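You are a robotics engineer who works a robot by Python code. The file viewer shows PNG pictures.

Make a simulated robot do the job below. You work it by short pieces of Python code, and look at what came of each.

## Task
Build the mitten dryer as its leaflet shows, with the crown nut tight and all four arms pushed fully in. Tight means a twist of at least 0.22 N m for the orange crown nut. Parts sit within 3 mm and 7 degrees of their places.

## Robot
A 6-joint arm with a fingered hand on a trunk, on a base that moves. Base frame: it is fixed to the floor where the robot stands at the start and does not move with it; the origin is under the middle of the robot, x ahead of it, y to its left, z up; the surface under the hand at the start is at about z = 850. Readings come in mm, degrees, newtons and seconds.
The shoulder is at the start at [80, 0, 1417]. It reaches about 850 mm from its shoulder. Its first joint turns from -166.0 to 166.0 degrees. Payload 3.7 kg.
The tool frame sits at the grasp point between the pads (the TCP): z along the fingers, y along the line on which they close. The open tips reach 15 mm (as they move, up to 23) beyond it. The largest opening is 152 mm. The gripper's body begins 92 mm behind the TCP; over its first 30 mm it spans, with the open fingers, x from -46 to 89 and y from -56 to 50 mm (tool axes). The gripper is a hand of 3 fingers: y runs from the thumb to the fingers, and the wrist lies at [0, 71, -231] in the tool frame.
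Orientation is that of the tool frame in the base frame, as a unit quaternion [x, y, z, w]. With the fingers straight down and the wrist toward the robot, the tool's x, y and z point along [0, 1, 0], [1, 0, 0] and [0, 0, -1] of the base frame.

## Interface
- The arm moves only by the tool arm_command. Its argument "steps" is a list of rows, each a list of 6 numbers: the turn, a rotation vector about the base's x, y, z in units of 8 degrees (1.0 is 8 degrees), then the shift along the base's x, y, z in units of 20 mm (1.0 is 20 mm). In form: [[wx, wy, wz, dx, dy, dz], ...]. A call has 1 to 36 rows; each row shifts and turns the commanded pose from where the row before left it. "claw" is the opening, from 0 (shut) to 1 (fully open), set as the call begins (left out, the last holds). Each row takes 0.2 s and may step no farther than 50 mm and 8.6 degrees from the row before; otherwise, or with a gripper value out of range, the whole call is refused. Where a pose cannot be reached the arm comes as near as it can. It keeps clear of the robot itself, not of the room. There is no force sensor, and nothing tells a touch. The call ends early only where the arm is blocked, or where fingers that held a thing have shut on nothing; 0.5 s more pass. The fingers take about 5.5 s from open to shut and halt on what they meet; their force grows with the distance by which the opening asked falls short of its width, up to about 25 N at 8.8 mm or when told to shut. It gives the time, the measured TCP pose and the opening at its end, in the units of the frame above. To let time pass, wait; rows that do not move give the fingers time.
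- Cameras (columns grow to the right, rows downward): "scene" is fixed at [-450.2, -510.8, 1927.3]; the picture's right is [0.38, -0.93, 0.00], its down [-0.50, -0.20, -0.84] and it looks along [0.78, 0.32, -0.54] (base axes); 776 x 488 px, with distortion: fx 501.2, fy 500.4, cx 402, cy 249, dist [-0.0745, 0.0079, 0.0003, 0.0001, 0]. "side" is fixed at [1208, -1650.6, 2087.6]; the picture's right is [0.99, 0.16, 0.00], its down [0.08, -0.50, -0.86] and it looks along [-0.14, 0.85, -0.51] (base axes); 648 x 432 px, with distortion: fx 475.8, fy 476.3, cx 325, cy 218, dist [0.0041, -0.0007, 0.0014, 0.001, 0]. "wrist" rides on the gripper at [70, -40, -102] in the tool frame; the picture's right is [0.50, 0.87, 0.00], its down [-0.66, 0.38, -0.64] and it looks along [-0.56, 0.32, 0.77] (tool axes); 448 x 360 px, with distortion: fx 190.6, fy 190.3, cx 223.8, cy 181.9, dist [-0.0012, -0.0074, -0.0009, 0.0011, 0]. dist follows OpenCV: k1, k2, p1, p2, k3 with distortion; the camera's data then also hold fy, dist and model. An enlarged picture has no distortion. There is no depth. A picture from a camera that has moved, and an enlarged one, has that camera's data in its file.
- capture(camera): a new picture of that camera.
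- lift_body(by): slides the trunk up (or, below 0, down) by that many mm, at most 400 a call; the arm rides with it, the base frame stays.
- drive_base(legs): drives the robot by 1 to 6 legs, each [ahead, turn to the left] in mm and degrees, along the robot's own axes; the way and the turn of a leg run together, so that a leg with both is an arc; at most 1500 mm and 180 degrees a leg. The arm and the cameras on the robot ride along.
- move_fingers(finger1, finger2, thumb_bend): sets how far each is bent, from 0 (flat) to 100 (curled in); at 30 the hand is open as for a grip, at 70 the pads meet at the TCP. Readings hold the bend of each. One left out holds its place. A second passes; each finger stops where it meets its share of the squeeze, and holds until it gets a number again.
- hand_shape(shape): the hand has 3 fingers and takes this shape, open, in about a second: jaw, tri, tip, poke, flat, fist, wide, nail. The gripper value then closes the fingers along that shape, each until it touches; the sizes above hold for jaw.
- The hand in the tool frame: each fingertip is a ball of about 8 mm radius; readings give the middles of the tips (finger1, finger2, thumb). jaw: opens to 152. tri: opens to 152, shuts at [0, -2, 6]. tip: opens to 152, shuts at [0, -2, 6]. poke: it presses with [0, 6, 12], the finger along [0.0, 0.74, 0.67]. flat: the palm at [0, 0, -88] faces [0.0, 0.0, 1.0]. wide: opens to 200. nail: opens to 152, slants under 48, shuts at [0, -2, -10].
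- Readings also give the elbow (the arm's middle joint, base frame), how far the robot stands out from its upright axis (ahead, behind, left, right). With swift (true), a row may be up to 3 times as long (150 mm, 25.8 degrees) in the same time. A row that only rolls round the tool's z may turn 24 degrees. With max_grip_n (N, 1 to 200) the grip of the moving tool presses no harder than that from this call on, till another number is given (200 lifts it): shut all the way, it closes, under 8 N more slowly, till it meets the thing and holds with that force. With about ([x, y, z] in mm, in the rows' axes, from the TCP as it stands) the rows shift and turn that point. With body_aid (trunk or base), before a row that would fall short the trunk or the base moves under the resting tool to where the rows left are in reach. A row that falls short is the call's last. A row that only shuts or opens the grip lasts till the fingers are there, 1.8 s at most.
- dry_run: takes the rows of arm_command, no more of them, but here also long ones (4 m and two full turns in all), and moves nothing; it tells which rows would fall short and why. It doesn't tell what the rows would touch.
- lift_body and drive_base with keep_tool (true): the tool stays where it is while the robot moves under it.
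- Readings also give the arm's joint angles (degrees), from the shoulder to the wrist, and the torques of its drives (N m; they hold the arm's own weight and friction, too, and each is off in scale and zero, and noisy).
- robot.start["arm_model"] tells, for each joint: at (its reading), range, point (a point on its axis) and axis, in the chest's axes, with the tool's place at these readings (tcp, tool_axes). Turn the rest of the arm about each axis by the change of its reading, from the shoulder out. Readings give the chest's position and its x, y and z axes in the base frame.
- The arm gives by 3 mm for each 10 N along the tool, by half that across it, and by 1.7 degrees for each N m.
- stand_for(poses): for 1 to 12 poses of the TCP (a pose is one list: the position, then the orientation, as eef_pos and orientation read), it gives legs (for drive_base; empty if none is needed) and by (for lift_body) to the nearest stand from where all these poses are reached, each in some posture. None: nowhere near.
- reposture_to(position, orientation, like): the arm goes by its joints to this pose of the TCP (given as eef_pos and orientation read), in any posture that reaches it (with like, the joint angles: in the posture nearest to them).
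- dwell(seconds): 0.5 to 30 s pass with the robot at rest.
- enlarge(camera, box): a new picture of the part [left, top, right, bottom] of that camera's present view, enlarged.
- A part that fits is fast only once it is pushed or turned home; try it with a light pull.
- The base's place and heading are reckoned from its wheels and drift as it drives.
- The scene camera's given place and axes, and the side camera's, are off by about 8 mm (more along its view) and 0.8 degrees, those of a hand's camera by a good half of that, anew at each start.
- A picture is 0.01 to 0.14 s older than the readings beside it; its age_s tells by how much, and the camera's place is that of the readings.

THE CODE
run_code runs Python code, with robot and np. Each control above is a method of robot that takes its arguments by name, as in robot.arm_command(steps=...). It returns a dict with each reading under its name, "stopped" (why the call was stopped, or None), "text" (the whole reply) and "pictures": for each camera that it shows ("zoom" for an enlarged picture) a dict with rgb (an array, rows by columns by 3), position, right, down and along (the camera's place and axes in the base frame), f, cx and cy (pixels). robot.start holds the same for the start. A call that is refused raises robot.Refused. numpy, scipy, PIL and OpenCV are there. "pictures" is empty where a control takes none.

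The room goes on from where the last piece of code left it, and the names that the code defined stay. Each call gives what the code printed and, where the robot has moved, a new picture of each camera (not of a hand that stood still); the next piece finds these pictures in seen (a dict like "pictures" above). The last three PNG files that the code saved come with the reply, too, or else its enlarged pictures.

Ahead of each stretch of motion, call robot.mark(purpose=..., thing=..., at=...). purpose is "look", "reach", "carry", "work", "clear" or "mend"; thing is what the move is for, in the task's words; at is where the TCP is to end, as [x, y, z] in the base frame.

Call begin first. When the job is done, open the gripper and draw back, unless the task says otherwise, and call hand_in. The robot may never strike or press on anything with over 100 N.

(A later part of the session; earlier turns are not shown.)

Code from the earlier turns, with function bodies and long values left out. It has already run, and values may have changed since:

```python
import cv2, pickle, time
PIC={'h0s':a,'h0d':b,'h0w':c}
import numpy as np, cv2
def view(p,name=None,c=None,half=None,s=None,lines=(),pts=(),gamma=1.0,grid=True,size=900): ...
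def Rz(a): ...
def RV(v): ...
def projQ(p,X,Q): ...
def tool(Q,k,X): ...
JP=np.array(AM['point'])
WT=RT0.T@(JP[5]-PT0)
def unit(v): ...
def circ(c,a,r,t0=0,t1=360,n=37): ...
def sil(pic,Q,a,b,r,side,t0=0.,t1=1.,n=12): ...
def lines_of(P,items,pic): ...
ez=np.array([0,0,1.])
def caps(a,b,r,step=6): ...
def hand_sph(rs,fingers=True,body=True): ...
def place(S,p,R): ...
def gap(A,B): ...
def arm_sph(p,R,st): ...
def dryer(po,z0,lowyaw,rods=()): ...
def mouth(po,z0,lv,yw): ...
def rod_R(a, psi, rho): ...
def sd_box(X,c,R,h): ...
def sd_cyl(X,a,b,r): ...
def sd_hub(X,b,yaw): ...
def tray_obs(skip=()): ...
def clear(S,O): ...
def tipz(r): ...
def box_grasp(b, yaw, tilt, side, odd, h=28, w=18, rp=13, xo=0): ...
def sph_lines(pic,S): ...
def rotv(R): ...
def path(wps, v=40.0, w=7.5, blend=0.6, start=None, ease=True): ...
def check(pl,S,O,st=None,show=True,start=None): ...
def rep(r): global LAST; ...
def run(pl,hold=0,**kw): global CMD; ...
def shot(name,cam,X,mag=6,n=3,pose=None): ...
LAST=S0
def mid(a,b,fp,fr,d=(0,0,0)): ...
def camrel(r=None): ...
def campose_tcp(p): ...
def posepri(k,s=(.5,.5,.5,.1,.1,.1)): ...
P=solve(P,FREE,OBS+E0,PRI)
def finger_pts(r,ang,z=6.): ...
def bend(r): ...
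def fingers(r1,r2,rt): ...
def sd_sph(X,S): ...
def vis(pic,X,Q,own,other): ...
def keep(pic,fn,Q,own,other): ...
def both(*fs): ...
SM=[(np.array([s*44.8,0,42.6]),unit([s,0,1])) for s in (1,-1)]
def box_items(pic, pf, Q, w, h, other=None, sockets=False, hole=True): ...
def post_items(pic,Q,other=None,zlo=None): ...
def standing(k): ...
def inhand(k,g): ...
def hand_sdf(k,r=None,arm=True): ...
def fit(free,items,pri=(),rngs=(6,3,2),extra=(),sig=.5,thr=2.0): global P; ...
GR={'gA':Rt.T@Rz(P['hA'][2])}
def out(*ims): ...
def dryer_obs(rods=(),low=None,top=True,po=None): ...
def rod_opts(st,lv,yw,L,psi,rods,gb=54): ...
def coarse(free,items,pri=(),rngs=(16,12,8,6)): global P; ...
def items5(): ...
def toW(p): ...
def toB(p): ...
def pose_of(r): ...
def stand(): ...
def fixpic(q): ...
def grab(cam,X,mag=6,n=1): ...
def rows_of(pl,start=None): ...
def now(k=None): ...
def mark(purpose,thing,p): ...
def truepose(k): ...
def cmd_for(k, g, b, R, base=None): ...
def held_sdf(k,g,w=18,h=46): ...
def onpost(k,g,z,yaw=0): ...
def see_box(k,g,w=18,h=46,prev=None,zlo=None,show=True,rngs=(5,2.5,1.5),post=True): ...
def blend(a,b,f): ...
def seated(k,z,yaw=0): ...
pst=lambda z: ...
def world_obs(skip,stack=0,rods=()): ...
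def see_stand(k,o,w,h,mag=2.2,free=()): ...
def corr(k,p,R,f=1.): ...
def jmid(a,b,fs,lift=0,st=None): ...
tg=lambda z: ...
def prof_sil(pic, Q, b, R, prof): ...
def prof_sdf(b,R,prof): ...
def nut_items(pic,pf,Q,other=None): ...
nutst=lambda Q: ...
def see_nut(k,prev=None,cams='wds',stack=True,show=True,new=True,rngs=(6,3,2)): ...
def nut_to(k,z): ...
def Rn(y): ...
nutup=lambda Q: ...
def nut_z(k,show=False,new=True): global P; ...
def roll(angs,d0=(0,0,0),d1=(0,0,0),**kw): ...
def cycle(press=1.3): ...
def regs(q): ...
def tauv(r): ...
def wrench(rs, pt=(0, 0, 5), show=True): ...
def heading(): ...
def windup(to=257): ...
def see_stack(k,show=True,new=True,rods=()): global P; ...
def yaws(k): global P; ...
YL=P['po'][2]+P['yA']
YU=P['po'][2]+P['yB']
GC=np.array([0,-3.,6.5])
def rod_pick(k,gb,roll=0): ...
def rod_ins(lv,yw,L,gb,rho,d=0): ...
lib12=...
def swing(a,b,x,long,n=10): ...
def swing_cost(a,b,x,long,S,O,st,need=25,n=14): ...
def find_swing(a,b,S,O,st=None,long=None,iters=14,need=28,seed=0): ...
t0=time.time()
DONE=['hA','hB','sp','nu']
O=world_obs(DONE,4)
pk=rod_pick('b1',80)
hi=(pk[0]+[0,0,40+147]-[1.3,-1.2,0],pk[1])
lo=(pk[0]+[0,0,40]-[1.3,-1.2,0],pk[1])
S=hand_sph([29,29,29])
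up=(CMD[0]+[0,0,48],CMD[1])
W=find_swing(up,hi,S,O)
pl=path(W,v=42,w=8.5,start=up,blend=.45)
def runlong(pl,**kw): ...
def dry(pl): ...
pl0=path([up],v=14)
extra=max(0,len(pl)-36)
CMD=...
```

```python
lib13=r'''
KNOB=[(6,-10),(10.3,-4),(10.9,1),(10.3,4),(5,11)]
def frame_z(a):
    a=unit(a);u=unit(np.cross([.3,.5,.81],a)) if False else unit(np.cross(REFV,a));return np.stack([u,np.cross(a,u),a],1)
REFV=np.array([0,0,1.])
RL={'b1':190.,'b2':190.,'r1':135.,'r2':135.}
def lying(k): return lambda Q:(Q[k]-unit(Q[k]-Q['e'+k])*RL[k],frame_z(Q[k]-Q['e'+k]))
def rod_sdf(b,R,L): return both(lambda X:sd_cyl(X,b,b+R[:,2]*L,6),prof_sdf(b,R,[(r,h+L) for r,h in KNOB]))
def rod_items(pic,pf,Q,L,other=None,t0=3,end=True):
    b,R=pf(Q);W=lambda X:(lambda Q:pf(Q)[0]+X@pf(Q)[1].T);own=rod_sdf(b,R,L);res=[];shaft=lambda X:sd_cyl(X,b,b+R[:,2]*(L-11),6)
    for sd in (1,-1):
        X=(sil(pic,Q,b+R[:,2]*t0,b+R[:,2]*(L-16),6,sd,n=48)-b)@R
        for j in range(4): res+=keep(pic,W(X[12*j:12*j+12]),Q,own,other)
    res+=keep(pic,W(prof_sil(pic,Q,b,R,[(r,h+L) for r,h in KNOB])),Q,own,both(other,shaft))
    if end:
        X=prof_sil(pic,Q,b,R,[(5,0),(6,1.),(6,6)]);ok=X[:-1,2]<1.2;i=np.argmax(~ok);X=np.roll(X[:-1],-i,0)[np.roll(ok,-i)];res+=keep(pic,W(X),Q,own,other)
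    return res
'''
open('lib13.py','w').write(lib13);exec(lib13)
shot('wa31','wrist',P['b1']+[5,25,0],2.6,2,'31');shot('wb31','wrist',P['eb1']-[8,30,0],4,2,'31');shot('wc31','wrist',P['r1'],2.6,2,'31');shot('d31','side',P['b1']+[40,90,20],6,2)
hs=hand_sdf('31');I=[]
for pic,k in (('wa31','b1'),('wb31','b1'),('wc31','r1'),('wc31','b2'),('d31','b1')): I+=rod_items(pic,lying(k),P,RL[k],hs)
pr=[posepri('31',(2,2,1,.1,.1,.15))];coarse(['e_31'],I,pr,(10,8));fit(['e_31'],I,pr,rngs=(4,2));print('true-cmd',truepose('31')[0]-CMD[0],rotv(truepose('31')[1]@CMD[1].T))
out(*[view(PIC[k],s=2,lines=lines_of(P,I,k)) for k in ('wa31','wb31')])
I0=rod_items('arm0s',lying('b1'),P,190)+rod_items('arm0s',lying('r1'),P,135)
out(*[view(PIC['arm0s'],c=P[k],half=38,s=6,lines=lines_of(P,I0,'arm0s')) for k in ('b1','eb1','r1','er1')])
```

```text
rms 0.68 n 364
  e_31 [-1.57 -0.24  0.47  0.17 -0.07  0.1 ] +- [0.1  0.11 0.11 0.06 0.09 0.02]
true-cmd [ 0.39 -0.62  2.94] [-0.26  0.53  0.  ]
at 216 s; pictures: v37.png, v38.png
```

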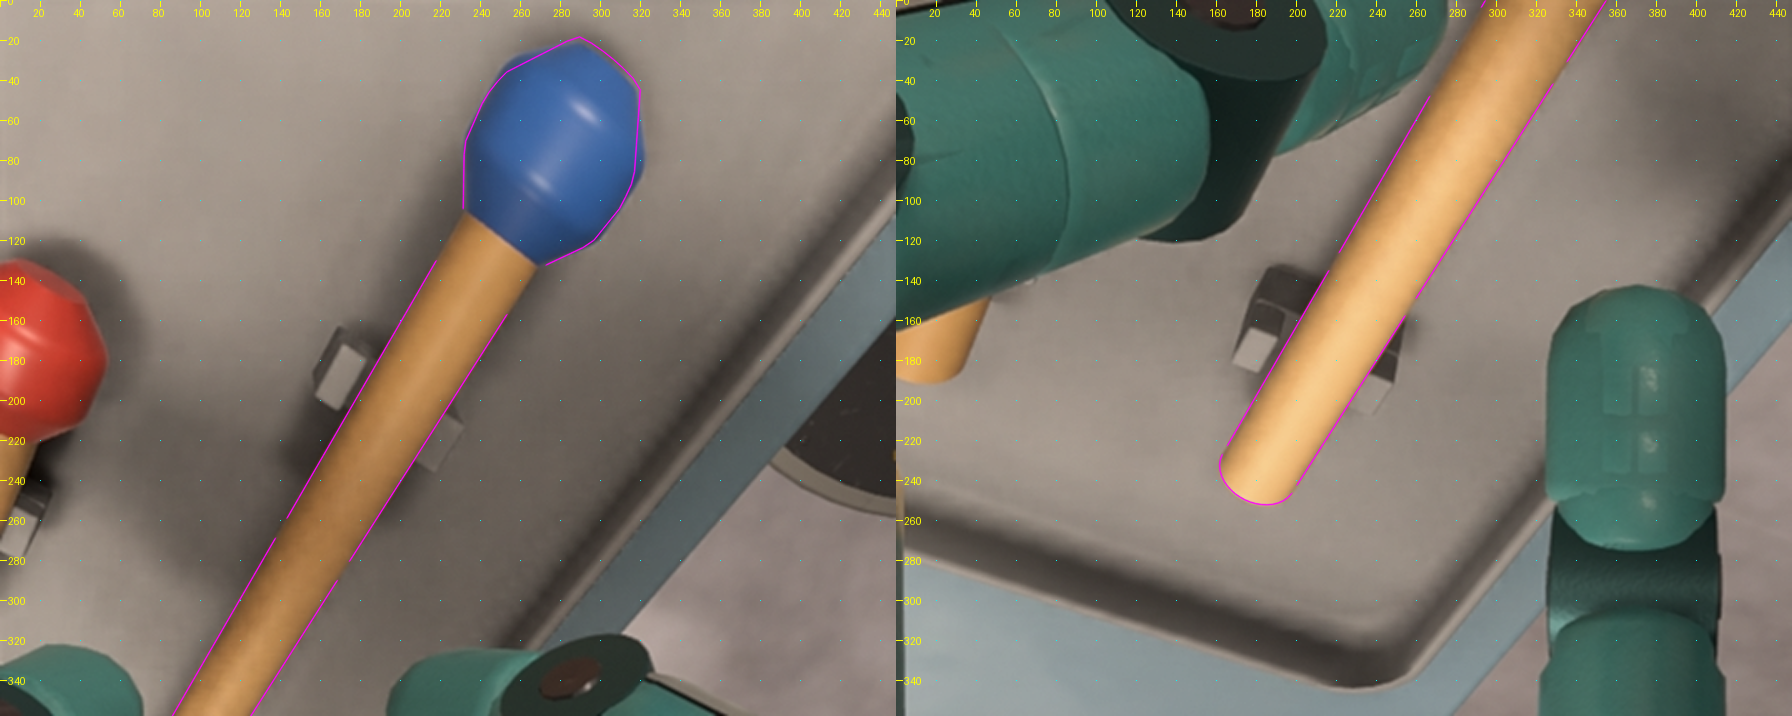

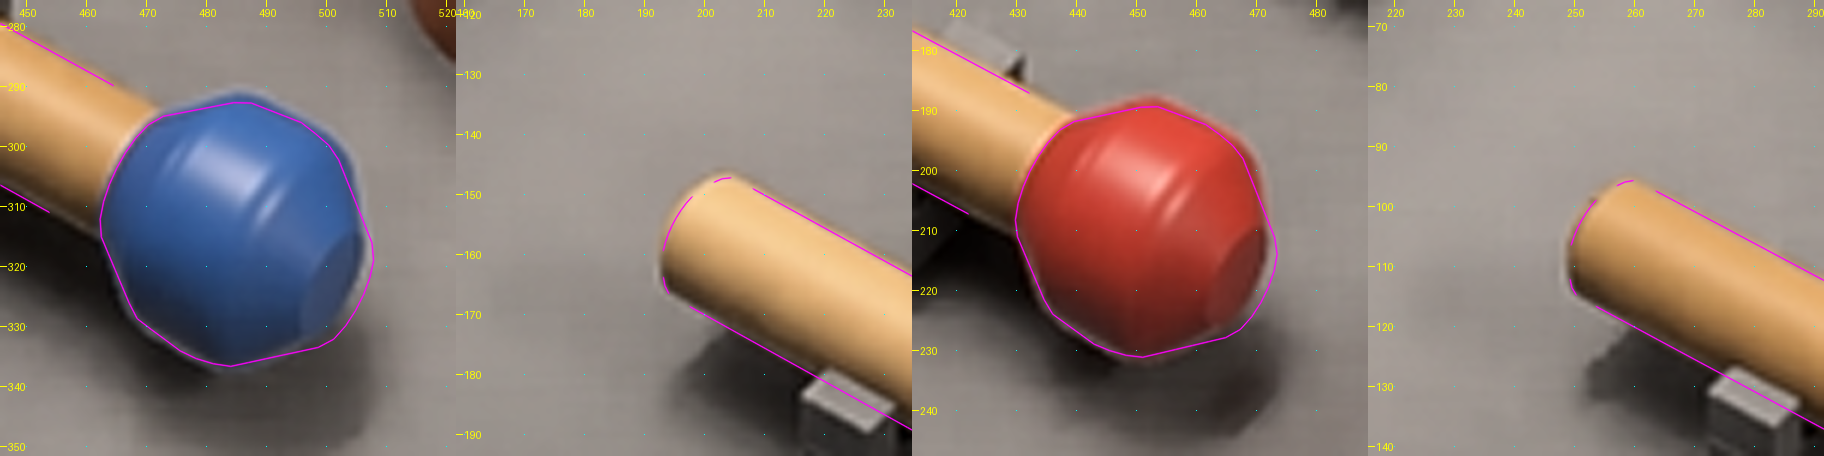

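```python
KNOB=[(6,-10),(11,-4),(11,4),(5,10)]
def see_lying(k,o,prev=None,show=False):
    now(k)
    P['e_'+k]=P['e_'+prev]*[.7,.7,.7,0,0,0] if prev else np.array([-1.2,-.4,.3,0,0,0])
    u=unit(P['e'+o]-P[o]);shot('wa'+k,'wrist',P[o]+u*30,2.2,2,k);shot('wb'+k,'wrist',P['e'+o]-u*35,3,2,k);hs=hand_sdf(k);I=[]
    for pic in ('wa','wb'): I+=rod_items(pic+k,lying(o),P,RL[o],hs)
    pr=[posepri(k,(2,2,1,.1,.1,.15))];coarse(['e_'+k],I,pr,(12,10,8));fit(['e_'+k],I,pr,rngs=(4,2));t,Rt=truepose(k)
    print('true-cmd',t-CMD[0],rotv(Rt@CMD[1].T));c=P[o]+u*((t-P[o])@u);print('rod in tool',Rt.T@(c-t),'dir',Rt.T@u,'from knob',(t-P[o])@u)
    if show: out(*[view(PIC[c+k],s=2,lines=lines_of(P,I,c+k)) for c in ('wa','wb')])
    return Rt.T@(c-t)
tgt=corr('31',*pk);tgt=(tgt[0]+[0,0,1.1],tgt[1])
r=run(path([tgt],v=10));see_lying('32','b1','31',True)
```

```text
t 217.6 stopped None | pos [ 481.16 -152.7   874.2 ] err [ 1.35 -0.9   1.26] rot err [-0.57  0.5   0.06] | w 39.0 bend [60.0, 60.0, 60.0] tips [[23.9, 14.3, 6.9], [-24.0, 13.7, 6.0], [0.1, -28.1, 5.5]] 
   q [-52.6, 23.2, 0.0, 90.9, -30.6, -87.4, -134.2] tau [0.29, 11.26, 0.79, 3.65, -0.24, 0.54, 0.03] chest [-2.7, -372.3, 1329.4] [-2.4, -371.9, -15.1]
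cam tcp [ 481.6  -151.96  873.85] - cmd [ 1.79 -0.16  0.91] [-0.5   0.59  0.01]
rms 0.58 n 158
  e_32 [-1.38  0.68  1.2  -0.04  0.01  0.15] +- [0.07 0.09 0.17 0.09 0.1  0.04]
true-cmd [0.41 0.52 2.1 ] [-0.55  0.6   0.16]
rod in tool [-0.04 -3.78  7.25] dir [-1.   -0.   -0.01] from knob 81.11409603625792
at 218 s; pictures: scene, wrist, side, v39.png
```

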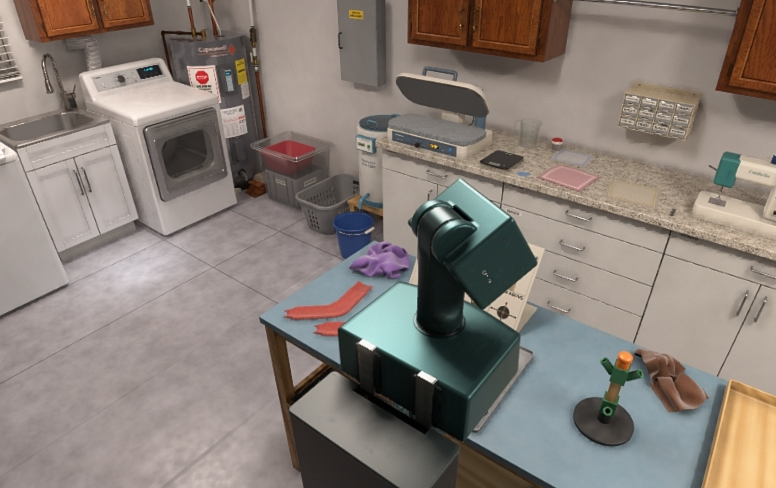

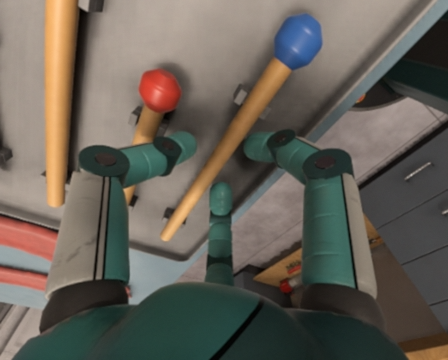

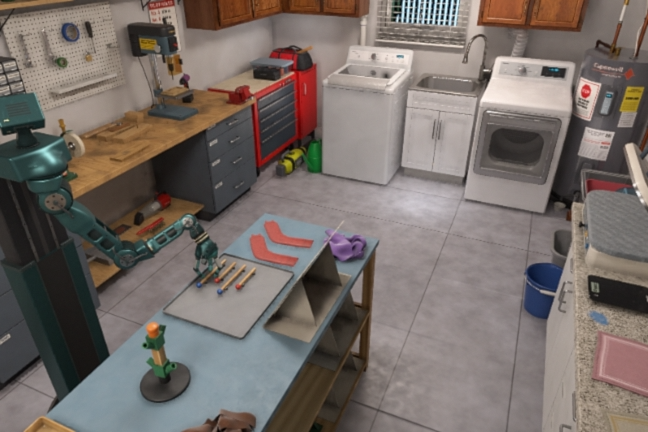

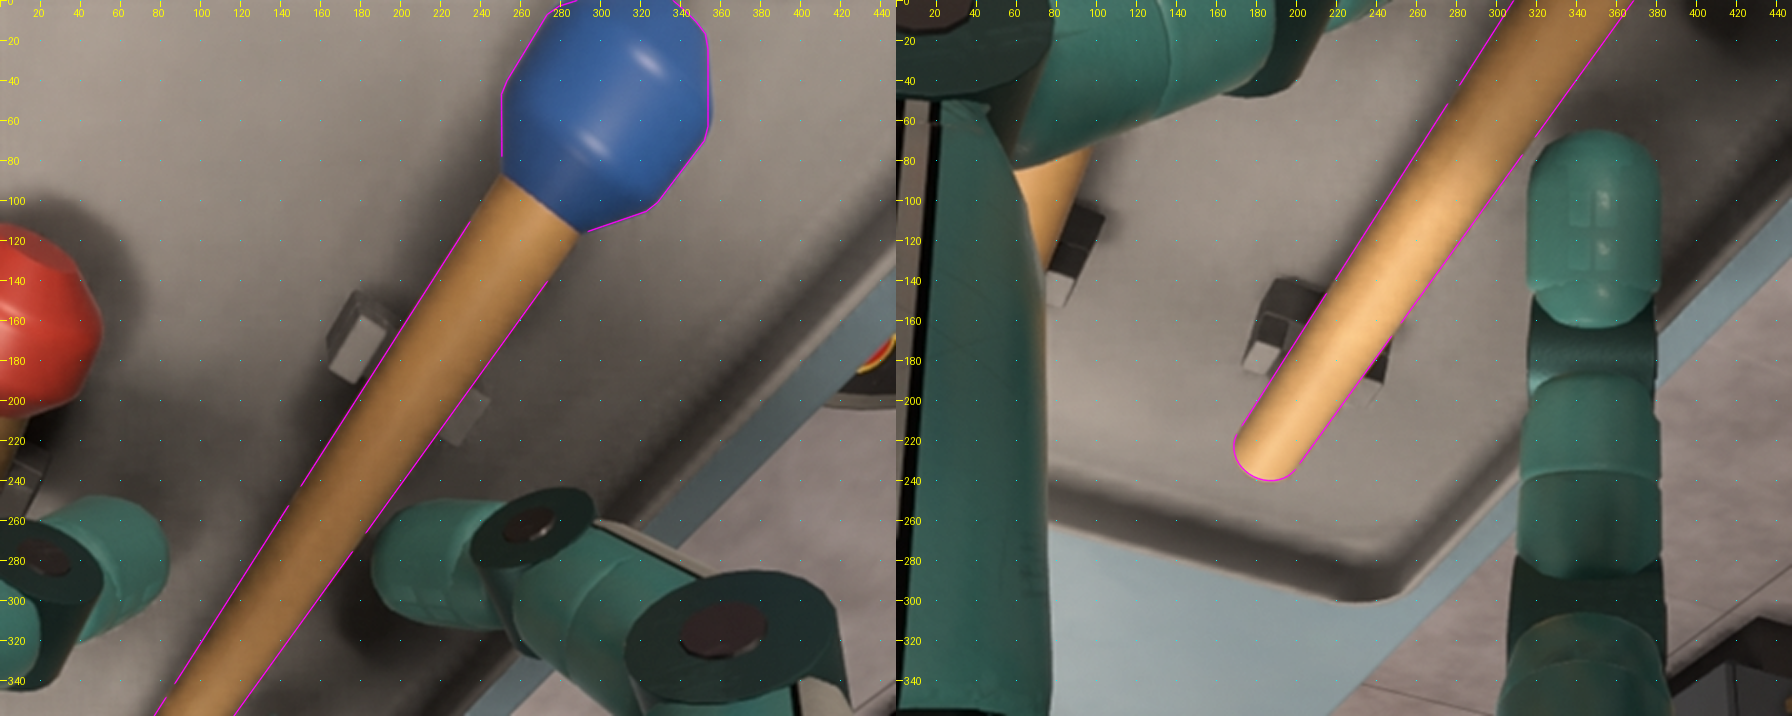

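```python
lib14=r'''
RB=np.array([[0,0,1.],[0,1,0],[-1,0,0]])   # rod z along tool x
def sockf(lv,s):
    def f(Q):
        yw=Q['po'][2]+(Q['yB']+90 if lv else Q['yA'])+(0 if s>0 else 180);return np.array([Q['po'][0],Q['po'][1],Q['zB' if lv else 'zA']+42.6])+Rz(yw)@[44.8,0,0],Rz(yw)@unit([1,0,1])
    return f
def see_held(k,g,L,prev=None,show=True):
    now(k)
    if prev: P['e_'+k]=P['e_'+prev].copy()
    b,R=inhand(k,g)(P);shot('wa'+k,'wrist',b+R[:,2]*(L-25),2.2,2,k);shot('wb'+k,'wrist',b+R[:,2]*35,3,2,k);hs=hand_sdf(k);I=[]
    for pic in ('wa','wb'): I+=rod_items(pic+k,inhand(k,g),P,L,hs)
    g0=P[g].copy();pr=[lambda Q:(Q[g]-g0)/[3,3,3,.01,3,3]];coarse([g],I,pr,(14,10,8));fit([g],I,pr,rngs=(4,2))
    a=RV(P[g][3:])@[1,0,0];print('rod at grip',P[g][:3]-a*P[g][0]/a[0])
    if show: out(*[view(PIC[c+k],s=2,lines=lines_of(P,I,c+k),pts=list(tool(P,k,LAST['fingertips']))) for c in ('wa','wb')])
'''
open('lib14.py','w').write(lib14);exec(lib14)
r=fingers(17,17,9.5)
GR['g1']=RB;P['g1']=np.array([-109,-3.8,6.5,0,0,0.]);see_held('33','g1',190,'32');wrench(r)
```

```text
t 218.9 stopped None | pos [ 481.36 -152.2   873.7 ] err [ 1.55 -0.4   0.76] rot err [-0.43  0.32  0.06] | w 12.5 bend [64.0, 64.0, 70.0] tips [[16.2, 10.1, 6.1], [-17.6, 10.0, 6.8], [0.0, -12.0, 8.7]] 
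   q [-52.5, 23.1, 0.0, 91.0, -30.6, -87.4, -134.2] tau [-0.83, 10.27, 1.24, 3.7, 0.18, 0.1, -0.07] chest [-2.0, -372.2, 1329.3] [-2.4, -371.9, -15.1]
cam tcp [ 481.71 -151.86  875.05] - cmd [ 1.9  -0.06  2.11] [-0.49  0.53  0.08]
rms 0.51 n 147
  g1 [-109.15   -1.88    6.66    0.      0.13   -0.02] +- [0.04 0.06 0.13 0.01 0.12 0.04]
rod at grip [ 0.   -1.92  6.41]
   force [-2.87 -0.22  0.52] moment [ 0.17 -0.06  0.05] +- [0.92 0.91 0.84 0.21 0.2  0.09]
at 219 s; pictures: scene, wrist, side, v40.png
```

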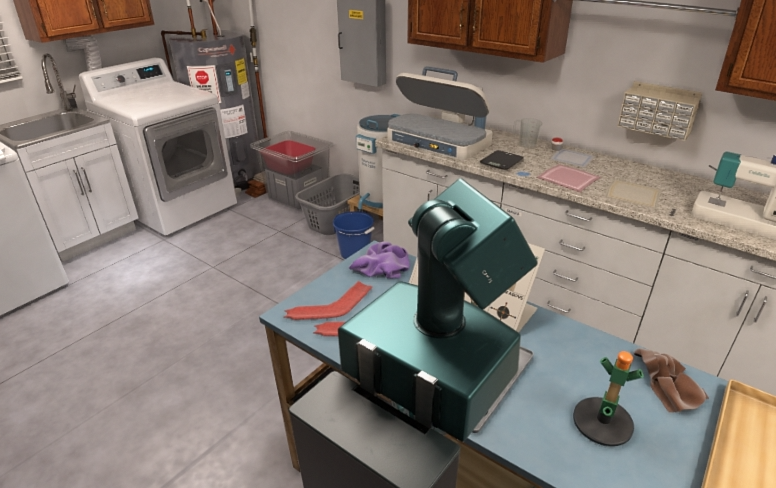

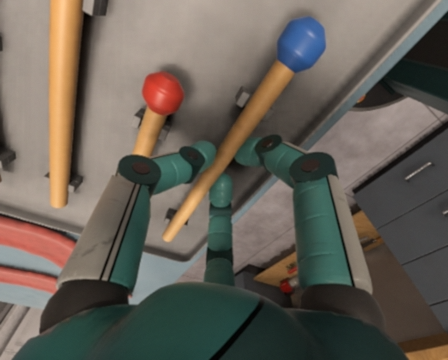

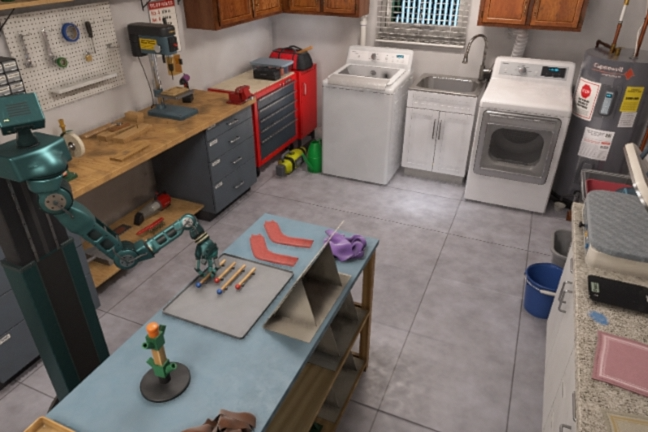

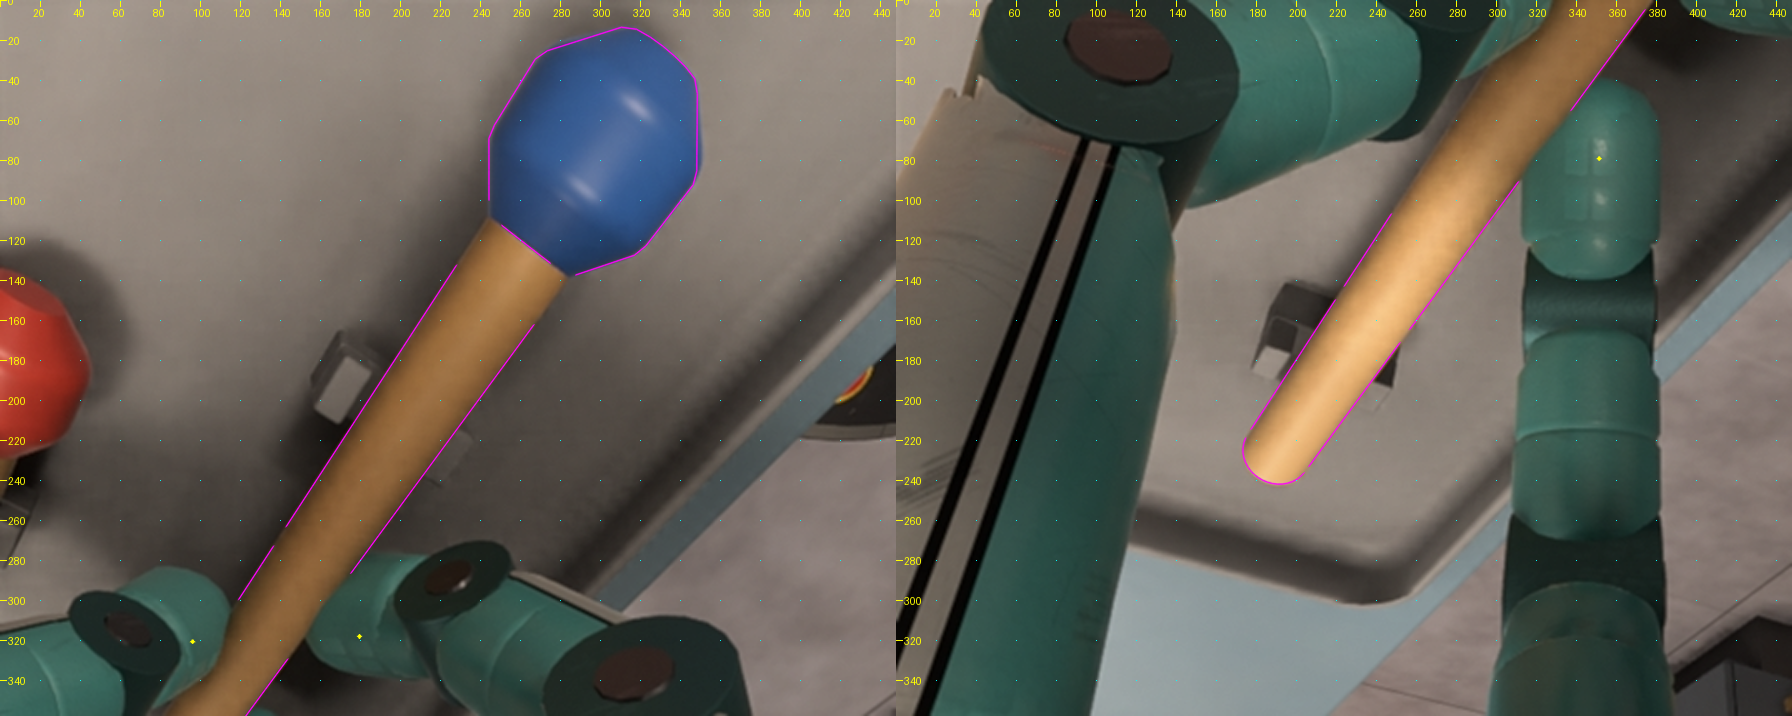

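```python
lib15=r'''
def rod_sph(g,L):
    a=RV(P[g][3:])@[1,0,0];return np.vstack([caps(P[g][:3]+3*a,P[g][:3]+a*L,6.5,5),[[*(P[g][:3]+a*L),12]]*2])
def rod_goal(g,lv,s,rho,d):
    m,a=sockf(lv,s)(P);R=rod_R(a,180,rho)@RV(P[g][3:]).T;return m+a*d-R@P[g][:3],R
def rod_to(k,g,lv,s,d,f=1.):
    m,a=sockf(lv,s)(P);b,Rb=inhand(k,g)(P);return cmd_for(k,g,m+a*d,RV(np.degrees(np.cross(Rb[:,2],a))*f)@Rb)
RODS=[]
def see_rod(k,g,L,lv,s,prev=None,show=True,rngs=(10,7,4,2),new=True):
    if new: now(k)
    if prev: P['e_'+k]=P['e_'+prev]*[.8,.8,.8,0,0,0]
    m,a=sockf(lv,s)(P);b,R=inhand(k,g)(P);O=world_obs([],4,RODS);hs=hand_sdf(k);I=[];rs_=rod_sdf(b,R,L);ro=[v for n,v in O.items() if n.startswith('rod')]
    shot('wa'+k,'wrist',b+R[:,2]*(L-25),2.2,2,k);shot('wb'+k,'wrist',m,3.2,2,k);shot('d'+k,'side',m+a*45,6,2);shot('s'+k,'scene',m+a*45,6,2)
    dep=(m-b)@a;nm='B' if lv else 'A';hub=seated(nm,'z'+nm,90*lv)
    for c in ('wa','wb','d','s'):
        I+=rod_items(c+k,inhand(k,g),P,L,both(hs,O['h0'],O['h1'],O['spc'],O['nut'],*ro),max(3,dep+5),dep<-2)
        if c!='wa': I+=box_items(c+k,hub,P,18,46,both(hs,rs_,O['nut'],*([] if lv else [O['spc'],O['h1']]),*ro),True,False)
    g0=P[g].copy();po0=P['po'].copy()
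    fit([g,'e_'+k,'po'],I,[posepri(k,(3,3,1.5,.15,.15,.2)),lambda Q:(Q[g]-g0)/[4,4,4,.01,4,4],lambda Q:(Q['po']-po0)/[1,1,1]],rngs=rngs,thr=2.)
    m,a=sockf(lv,s)(P);b,R=inhand(k,g)(P);u=unit(np.cross(ez,a));v=np.cross(a,u);ar=RV(P[g][3:])@[1,0,0]
    print('DEPTH %.2f'%((m-b)@a),'off (side,up)',np.array([(b-m)@u,(b-m)@v]),'angle',np.degrees([R[:,2]@u,R[:,2]@v]),'true-cmd',truepose(k)[0]-CMD[0],'at grip',P[g][:3]-ar*P[g][0]/ar[0])
    F,Mo=wrench(LAST,show=False);print('force: push %.1f side %.1f up %.1f'%(-F@a,F@u,F@v))
    if show: out(view(PIC['wb'+k],c=[224,179],half=(150,175),s=2,gamma=.7,lines=lines_of(P,I,'wb'+k)),*[view(PIC[c+k],c=m+a*35,half=(155,175),s=2,gamma=.7,lines=lines_of(P,I,c+k)) for c in 'ds'])
    return (m-b)@a,-F@a
'''
open('lib15.py','w').write(lib15);exec(lib15)
OFFI=np.array([1.2,-1.3,.7])
def plan_carry(g,L,lv,s,rho,done):
    O=world_obs(done,4,RODS);S=np.vstack([hand_sph([20,20,13]),rod_sph(g,L)]);up=(CMD[0]+[0,0,38],CMD[1])
    f=lambda d:(rod_goal(g,lv,s,rho,d)[0]-OFFI,rod_goal(g,lv,s,rho,d)[1])
    W=find_swing(up,f(42),S,O);pl=path([(*up,14)]+W+[(*f(8),14)],v=42,w=8.3,blend=.5);check(pl[3:],S,O,show=False,start=pl[2]);print([clear(place(S,*x),O)[0] for x in pl]);return pl,f(-29)[0]
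DONE=['hA','hB','sp','nu','b1'];pl,fin=plan_carry('g1',190,0,-1,68,DONE);dry(pl)
```

```text
long False cost 28.3 [ -8.  10. -12.   3.  -4.   2.  -6. -14.   3.  -1.   0.  -1.]
rows 17 min margin 10 hand (5.0, 'h0') arm (78.7, 'top') max dq 6
[5.5, 18.0, 31.7, 37.8, 43.9, 38.9, 33.2, 46.3, 48.8, 52.6, 58.0, 64.9, 73.0, 82.2, 81.8, 43.6, 33.4, 22.5, 10.1, 5.0]
every row is in reach
at 219 s; pictures: scene, wrist, side
```

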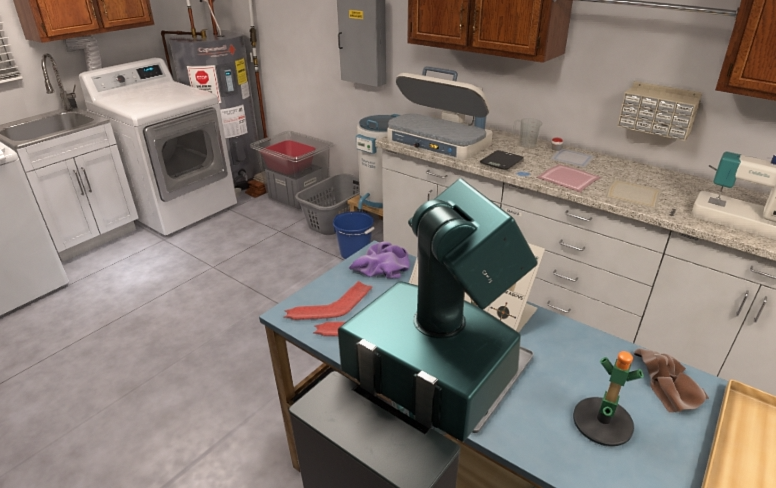

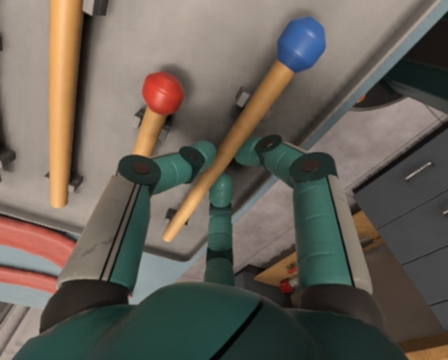

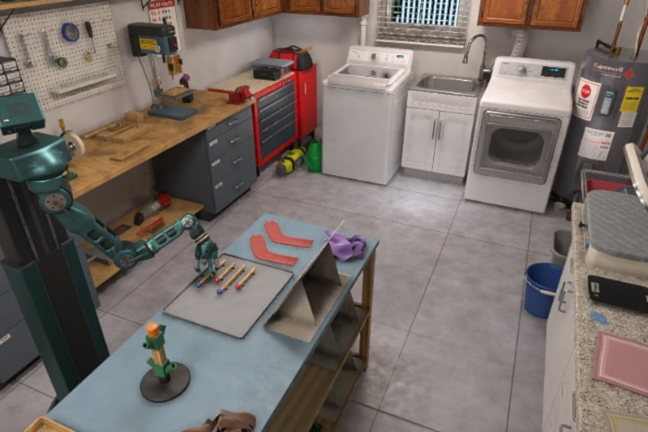

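```python
mark('carry','first blue arm',fin);r=runlong(pl);P['e_x']=np.array([-1.2,-1,.5,0,0,0]);see_held('34','g1',190,'x',show=False);see_rod('34','g1',190,0,-1,new=False)
```

```text
t 223.3 stopped None | pos [ 414.16 -675.35 1025.9 ] err [ 1.19 -0.87  0.8 ] rot err [-0.08  0.21 -0.64] | w 12.7 bend [64.0, 64.0, 70.0] tips [[16.4, 9.7, 7.2], [-17.6, 10.0, 6.8], [0.0, -12.0, 8.7]] 
   q [-7.5, 15.0, 0.0, 89.4, -99.6, -75.1, -148.3] tau [-0.58, 9.37, 0.59, 3.23, -0.89, 0.38, -0.14] chest [-2.3, -372.4, 1329.3] [-2.4, -371.9, -15.1]
cam tcp [ 414.57 -675.1  1026.07] - cmd [ 1.6  -0.63  0.97] [-0.2   0.16 -0.62]
rms 0.5 n 141
  g1 [-109.22   -1.81    5.89    0.     -0.17   -0.01] +- [0.04 0.06 0.13 0.01 0.12 0.04]
rod at grip [ 0.   -1.83  6.22]
rms 0.55 n 580
  g1 [-109.19   -1.73    5.83    0.     -0.2    -0.04] +- [0.08 0.06 0.09 0.01 0.1  0.04]
  e_34 [-0.87 -0.67  0.11  0.25  0.    0.12] +- [0.16 0.15 0.12 0.17 0.07 0.18]
  po [ 539.38 -698.94   -6.83] +- [0.06 0.05 0.1 ]
DEPTH -8.56 off (side,up) [-0.43 -0.21] angle [-0.14  0.07] true-cmd [ 0.73 -1.29  1.08] at grip [ 0.   -1.82  6.2 ]
force: push 0.7 side -0.5 up 0.2
at 223 s; pictures: scene, wrist, side, v41.png
```

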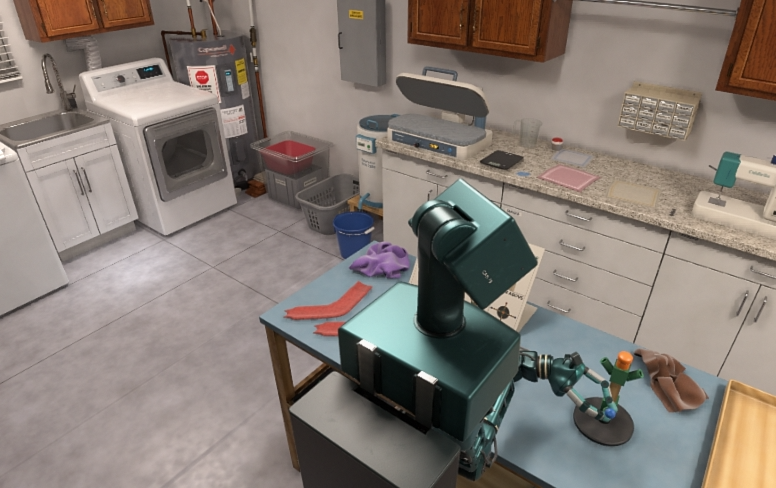

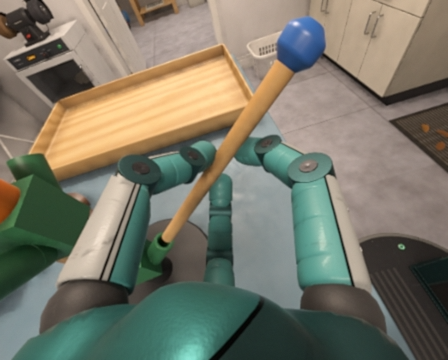

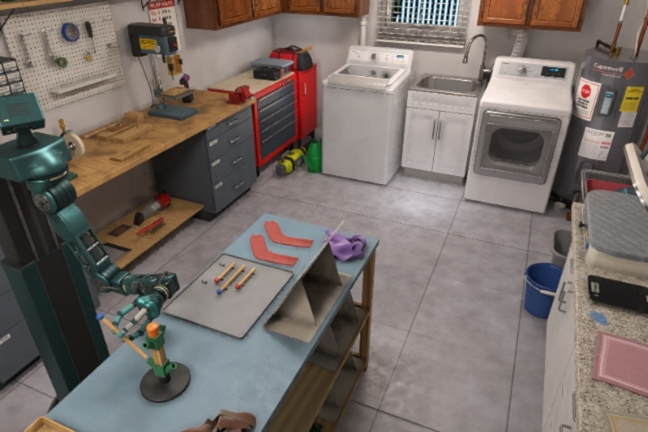

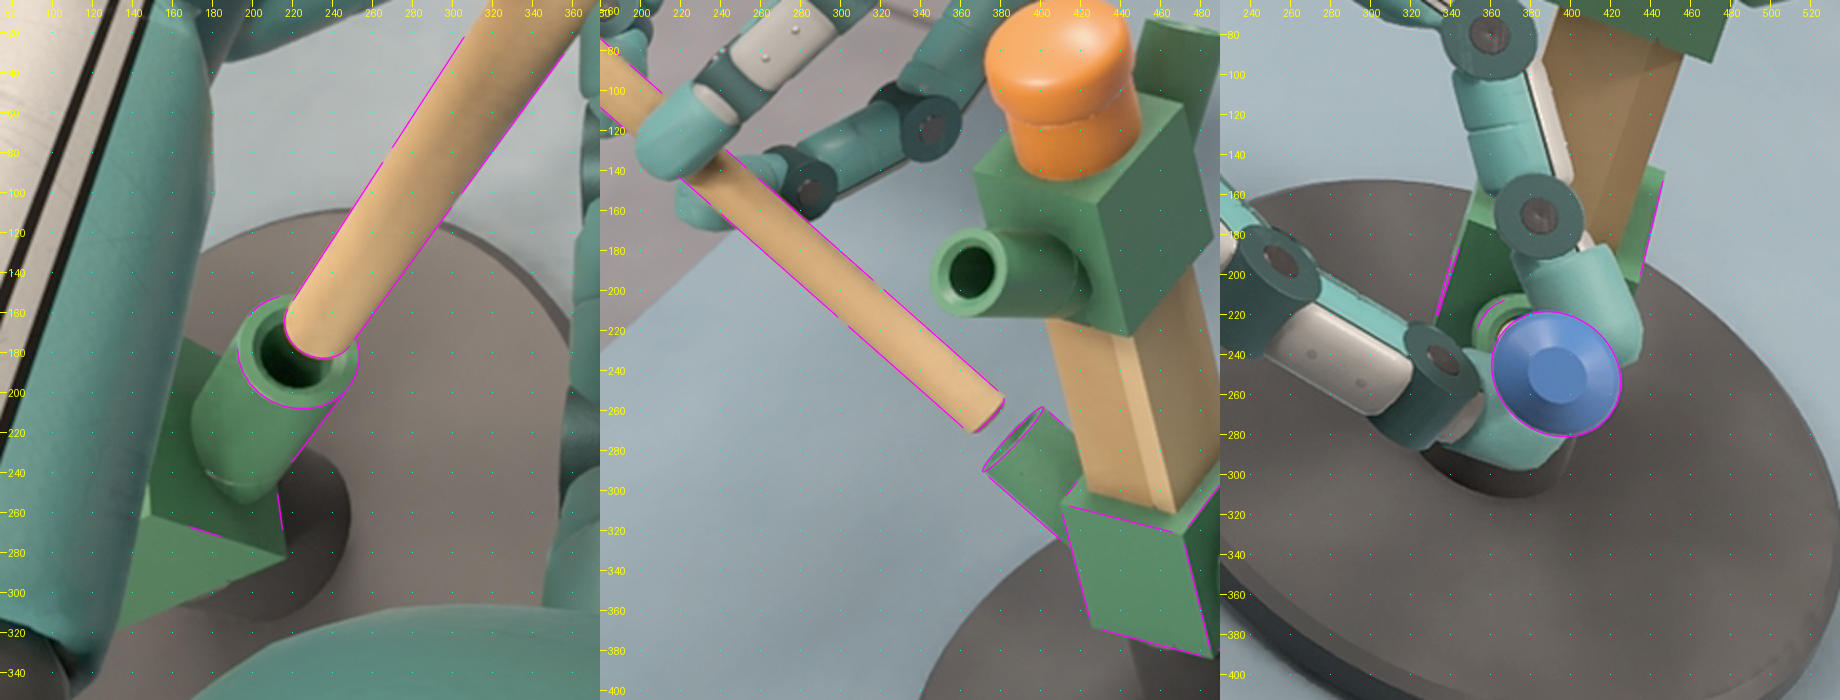

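```python
mark('work','first blue arm',fin)
tg=lambda d:rod_to('34','g1',0,-1,d)
r=run(path([(*tg(3),4),(*tg(-5),3),(*tg(-16),4)]));see_rod('35','g1',190,0,-1,'34')
```

```text
t 225.2 stopped None | pos [ 431.17 -677.51 1009.  ] err [ 1.02 -0.14  1.2 ] rot err [-0.17  0.29 -0.74] | w 12.7 bend [64.0, 64.0, 70.0] tips [[16.4, 9.7, 7.2], [-17.6, 10.0, 6.8], [0.0, -12.0, 8.7]] 
   q [-7.5, 17.7, 0.0, 81.6, -100.9, -76.0, -143.1] tau [-0.13, 10.61, 0.76, 3.45, -1.0, 0.27, -0.13] chest [-2.2, -372.4, 1329.3] [-2.4, -371.9, -15.1]
cam tcp [ 431.11 -677.29 1009.33] - cmd [0.96 0.08 1.53] [-0.26  0.31 -0.75]
rms 0.46 n 567
  g1 [-109.11   -1.73    5.65    0.     -0.34   -0.01] +- [0.08 0.07 0.13 0.01 0.1  0.04]
  e_35 [-0.1  -0.7  -0.39  0.18 -0.07  0.04] +- [0.15 0.15 0.13 0.14 0.07 0.15]
  po [ 539.55 -698.93   -7.06] +- [0.06 0.05 0.09]
DEPTH 15.76 off (side,up) [-0.21 -0.09] angle [ 0.04 -0.02] true-cmd [ 0.87 -0.62  1.14] at grip [ 0.   -1.76  6.3 ]
force: push 1.0 side 0.6 up 1.2
at 225 s; pictures: scene, wrist, side, v42.png
```

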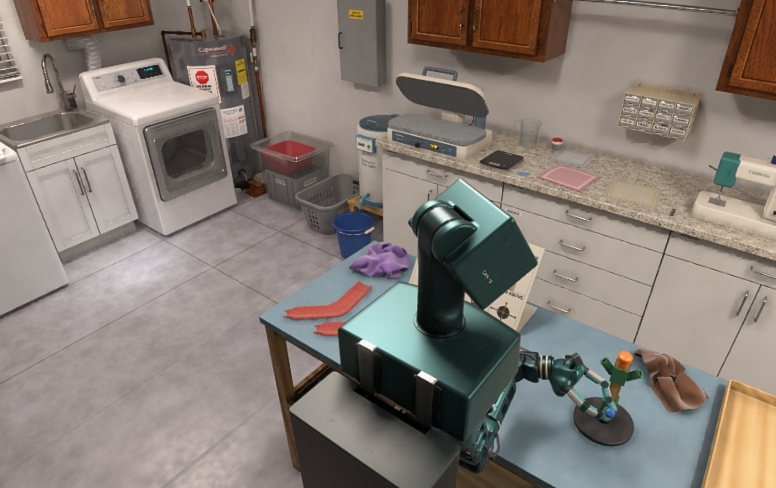

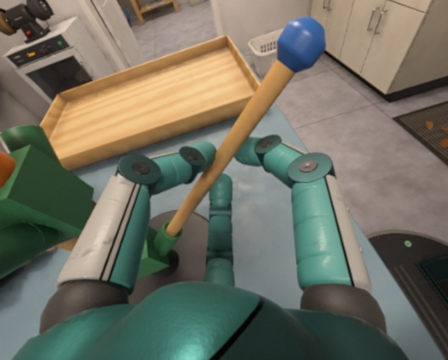

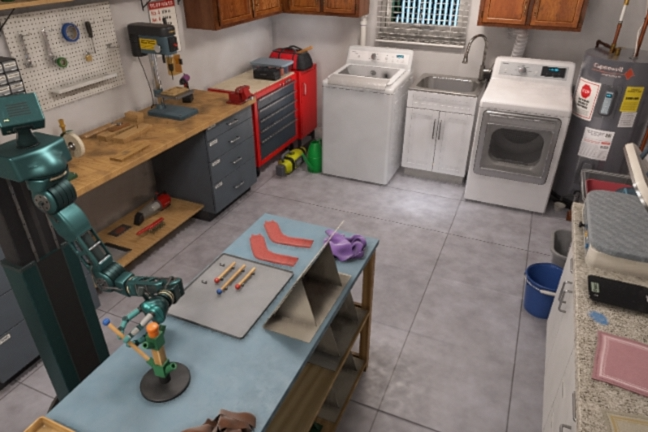

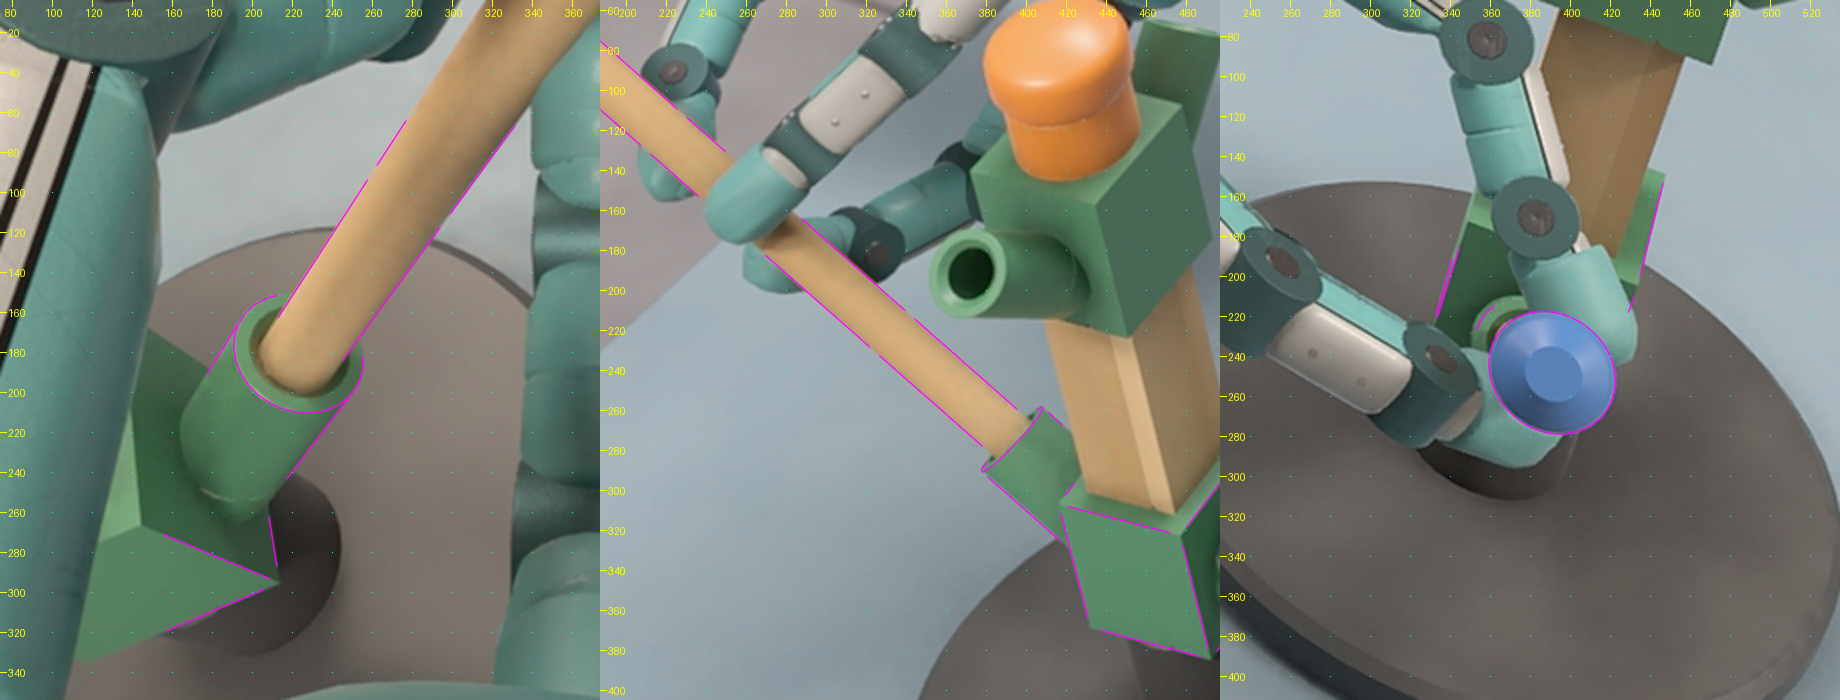

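```python
P['mr']=44.8;P['mz']=42.6;P['sc']=1.7
def srim(pf,r,d,t0=0,t1=360):
    m,a=SM[1];return lambda Q:pf(Q)[0]+circ(m-a*Q[d],a,Q[r],t0,t1,37)@pf(Q)[1].T
Is=[]
for pic,pf in (('hub1w',standing('hA')),('hub4w',inhand('4','gA')),('hub0s',standing('hA')),('hub0w',standing('hA'))):
    if pic=='hub4w': P['gA']=np.array([16.49,-18.68,30.58,-0.75,0.8,-0.75])
    f1,f2=srim(pf,'sr','sc'),srim(pf,'sr','sd');u1,u2=projQ(PIC[pic],f1(P),P),projQ(PIC[pic],f2(P),P)
    ok=np.array([cv2.pointPolygonTest(u1.astype(np.float32),tuple(map(float,x)),True)>3 for x in u2]);Is.append((pic,f1))
    idx=np.where(ok)[0]
    for grp in np.split(idx,np.where(np.diff(idx)>1)[0]+1):
        if len(grp)>2: Is.append((pic,lambda Q,f2=f2,grp=grp:f2(Q)[grp]))
fit(['sr','sc','sd'],Is,rngs=(3,2),thr=.7)
out(view(PIC['hub1w'],c=[270,104],half=50,s=5,gamma=.5,lines=lines_of(P,Is,'hub1w')),view(PIC['hub4w'],c=[262,166],half=62,s=4,gamma=.5,lines=lines_of(P,Is,'hub4w')))
tg=lambda d:rod_to('35','g1',0,-1,d)
r=run(path([(*tg(-29),3)]));see_rod('36','g1',190,0,-1,'35',show=False)
```

```text
rms 0.32 n 195
  sr 6.24 +- 0.03
  sc 1.37 +- 0.18
  sd 29.05 +- 0.22
t 227.1 stopped None | pos [ 440.57 -679.69 1000.1 ] err [ 1.06 -0.95  1.57] rot err [-0.18  0.21 -0.64] | w 13.7 bend [64.0, 64.0, 68.0] tips [[16.4, 8.9, 5.9], [-16.7, 10.4, 5.6], [-0.1, -14.5, 7.0]] 
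   q [-7.4, 19.5, 0.0, 76.8, -101.5, -76.5, -140.1] tau [-0.28, 10.57, 0.64, 3.26, -1.07, 0.3, -0.1] chest [-2.4, -372.2, 1329.3] [-2.4, -371.9, -15.1]
cam tcp [ 440.88 -679.13 1000.02] - cmd [ 1.37 -0.39  1.48] [-0.15  0.26 -0.7 ]
rms 0.47 n 587
  g1 [-109.15   -2.02    5.72    0.     -0.2    -0.43] +- [0.08 0.07 0.13 0.01 0.1  0.04]
  e_36 [-0.43 -0.47 -0.55  0.11 -0.07  0.14] +- [0.13 0.14 0.12 0.12 0.07 0.12]
  po [ 539.39 -698.95   -6.82] +- [0.06 0.05 0.09]
DEPTH 29.39 off (side,up) [0.01 0.38] angle [-0.02  0.39] true-cmd [ 0.94 -0.85  0.93] at grip [ 0.   -2.84  6.09]
force: push 0.6 side 0.5 up 0.3
at 227 s; pictures: scene, wrist, side, v43.png
```

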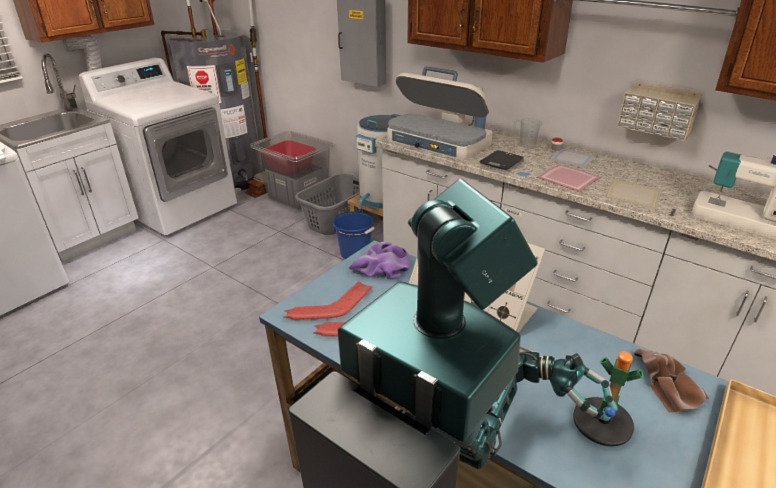

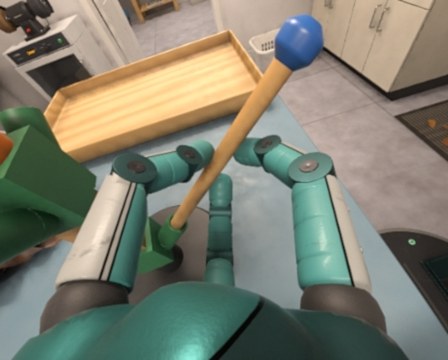

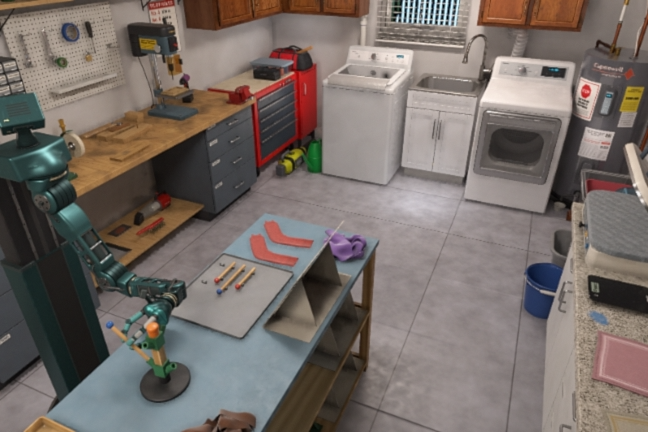

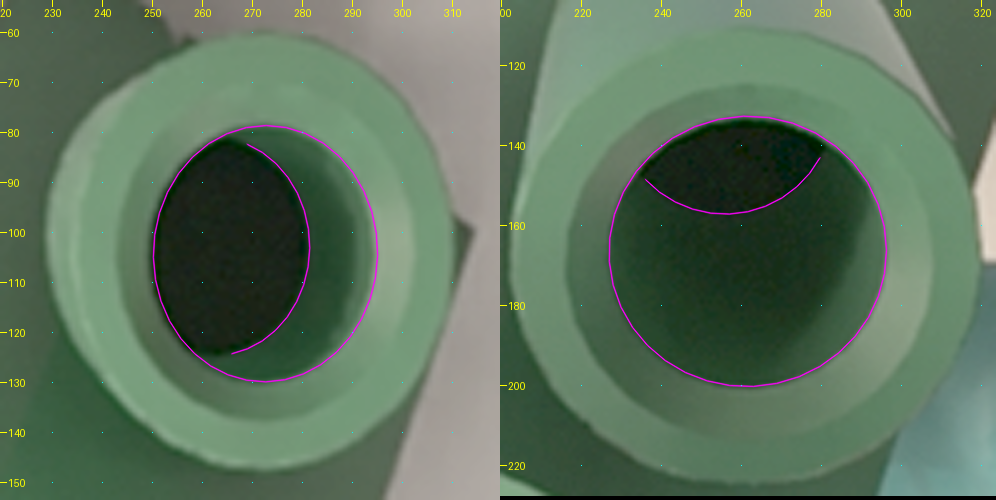

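```python
m,a=sockf(0,-1)(P)
r=run(path([(CMD[0]-a*4,CMD[1])],v=1.5));see_rod('37','g1',190,0,-1,'36',show=True)
```

```text
t 228.6 stopped None | pos [ 441.38 -681.89  996.8 ] err [-0.94 -2.79  1.1 ] rot err [-0.13  0.17 -0.66] | w 8.8 bend [65.0, 64.0, 70.0] tips [[15.1, 9.5, 7.4], [-16.2, 9.4, 7.1], [0.1, -8.6, 5.9]] 
   q [-7.2, 19.9, 0.0, 75.6, -101.7, -76.5, -139.3] tau [-2.99, 10.8, 0.86, 2.9, -0.53, 0.37, -0.03] chest [-2.5, -373.8, 1330.3] [-2.4, -371.9, -15.1]
cam tcp [ 442.22 -682.9   997.98] - cmd [-0.11 -3.8   2.27] [-0.14  0.17 -0.73]
rms 0.9 n 374
  g1 [-108.9    -0.42   -1.85    0.     -3.68   -0.5 ] +- [0.1  0.12 0.22 0.01 0.12 0.05]
  e_37 [-0.79  0.97  0.03  0.06  0.02 -0.02] +- [0.15 0.19 0.24 0.12 0.08 0.14]
  po [ 539.6  -698.95   -7.12] +- [0.05 0.04 0.09]
DEPTH 30.94 off (side,up) [-4.98  1.48] angle [ 3.28 -0.86] true-cmd [-0.9  -2.83  2.31] at grip [ 0.   -1.38  5.15]
force: push 3.1 side -5.7 up 0.9
at 229 s; pictures: scene, wrist, side, v44.png
```

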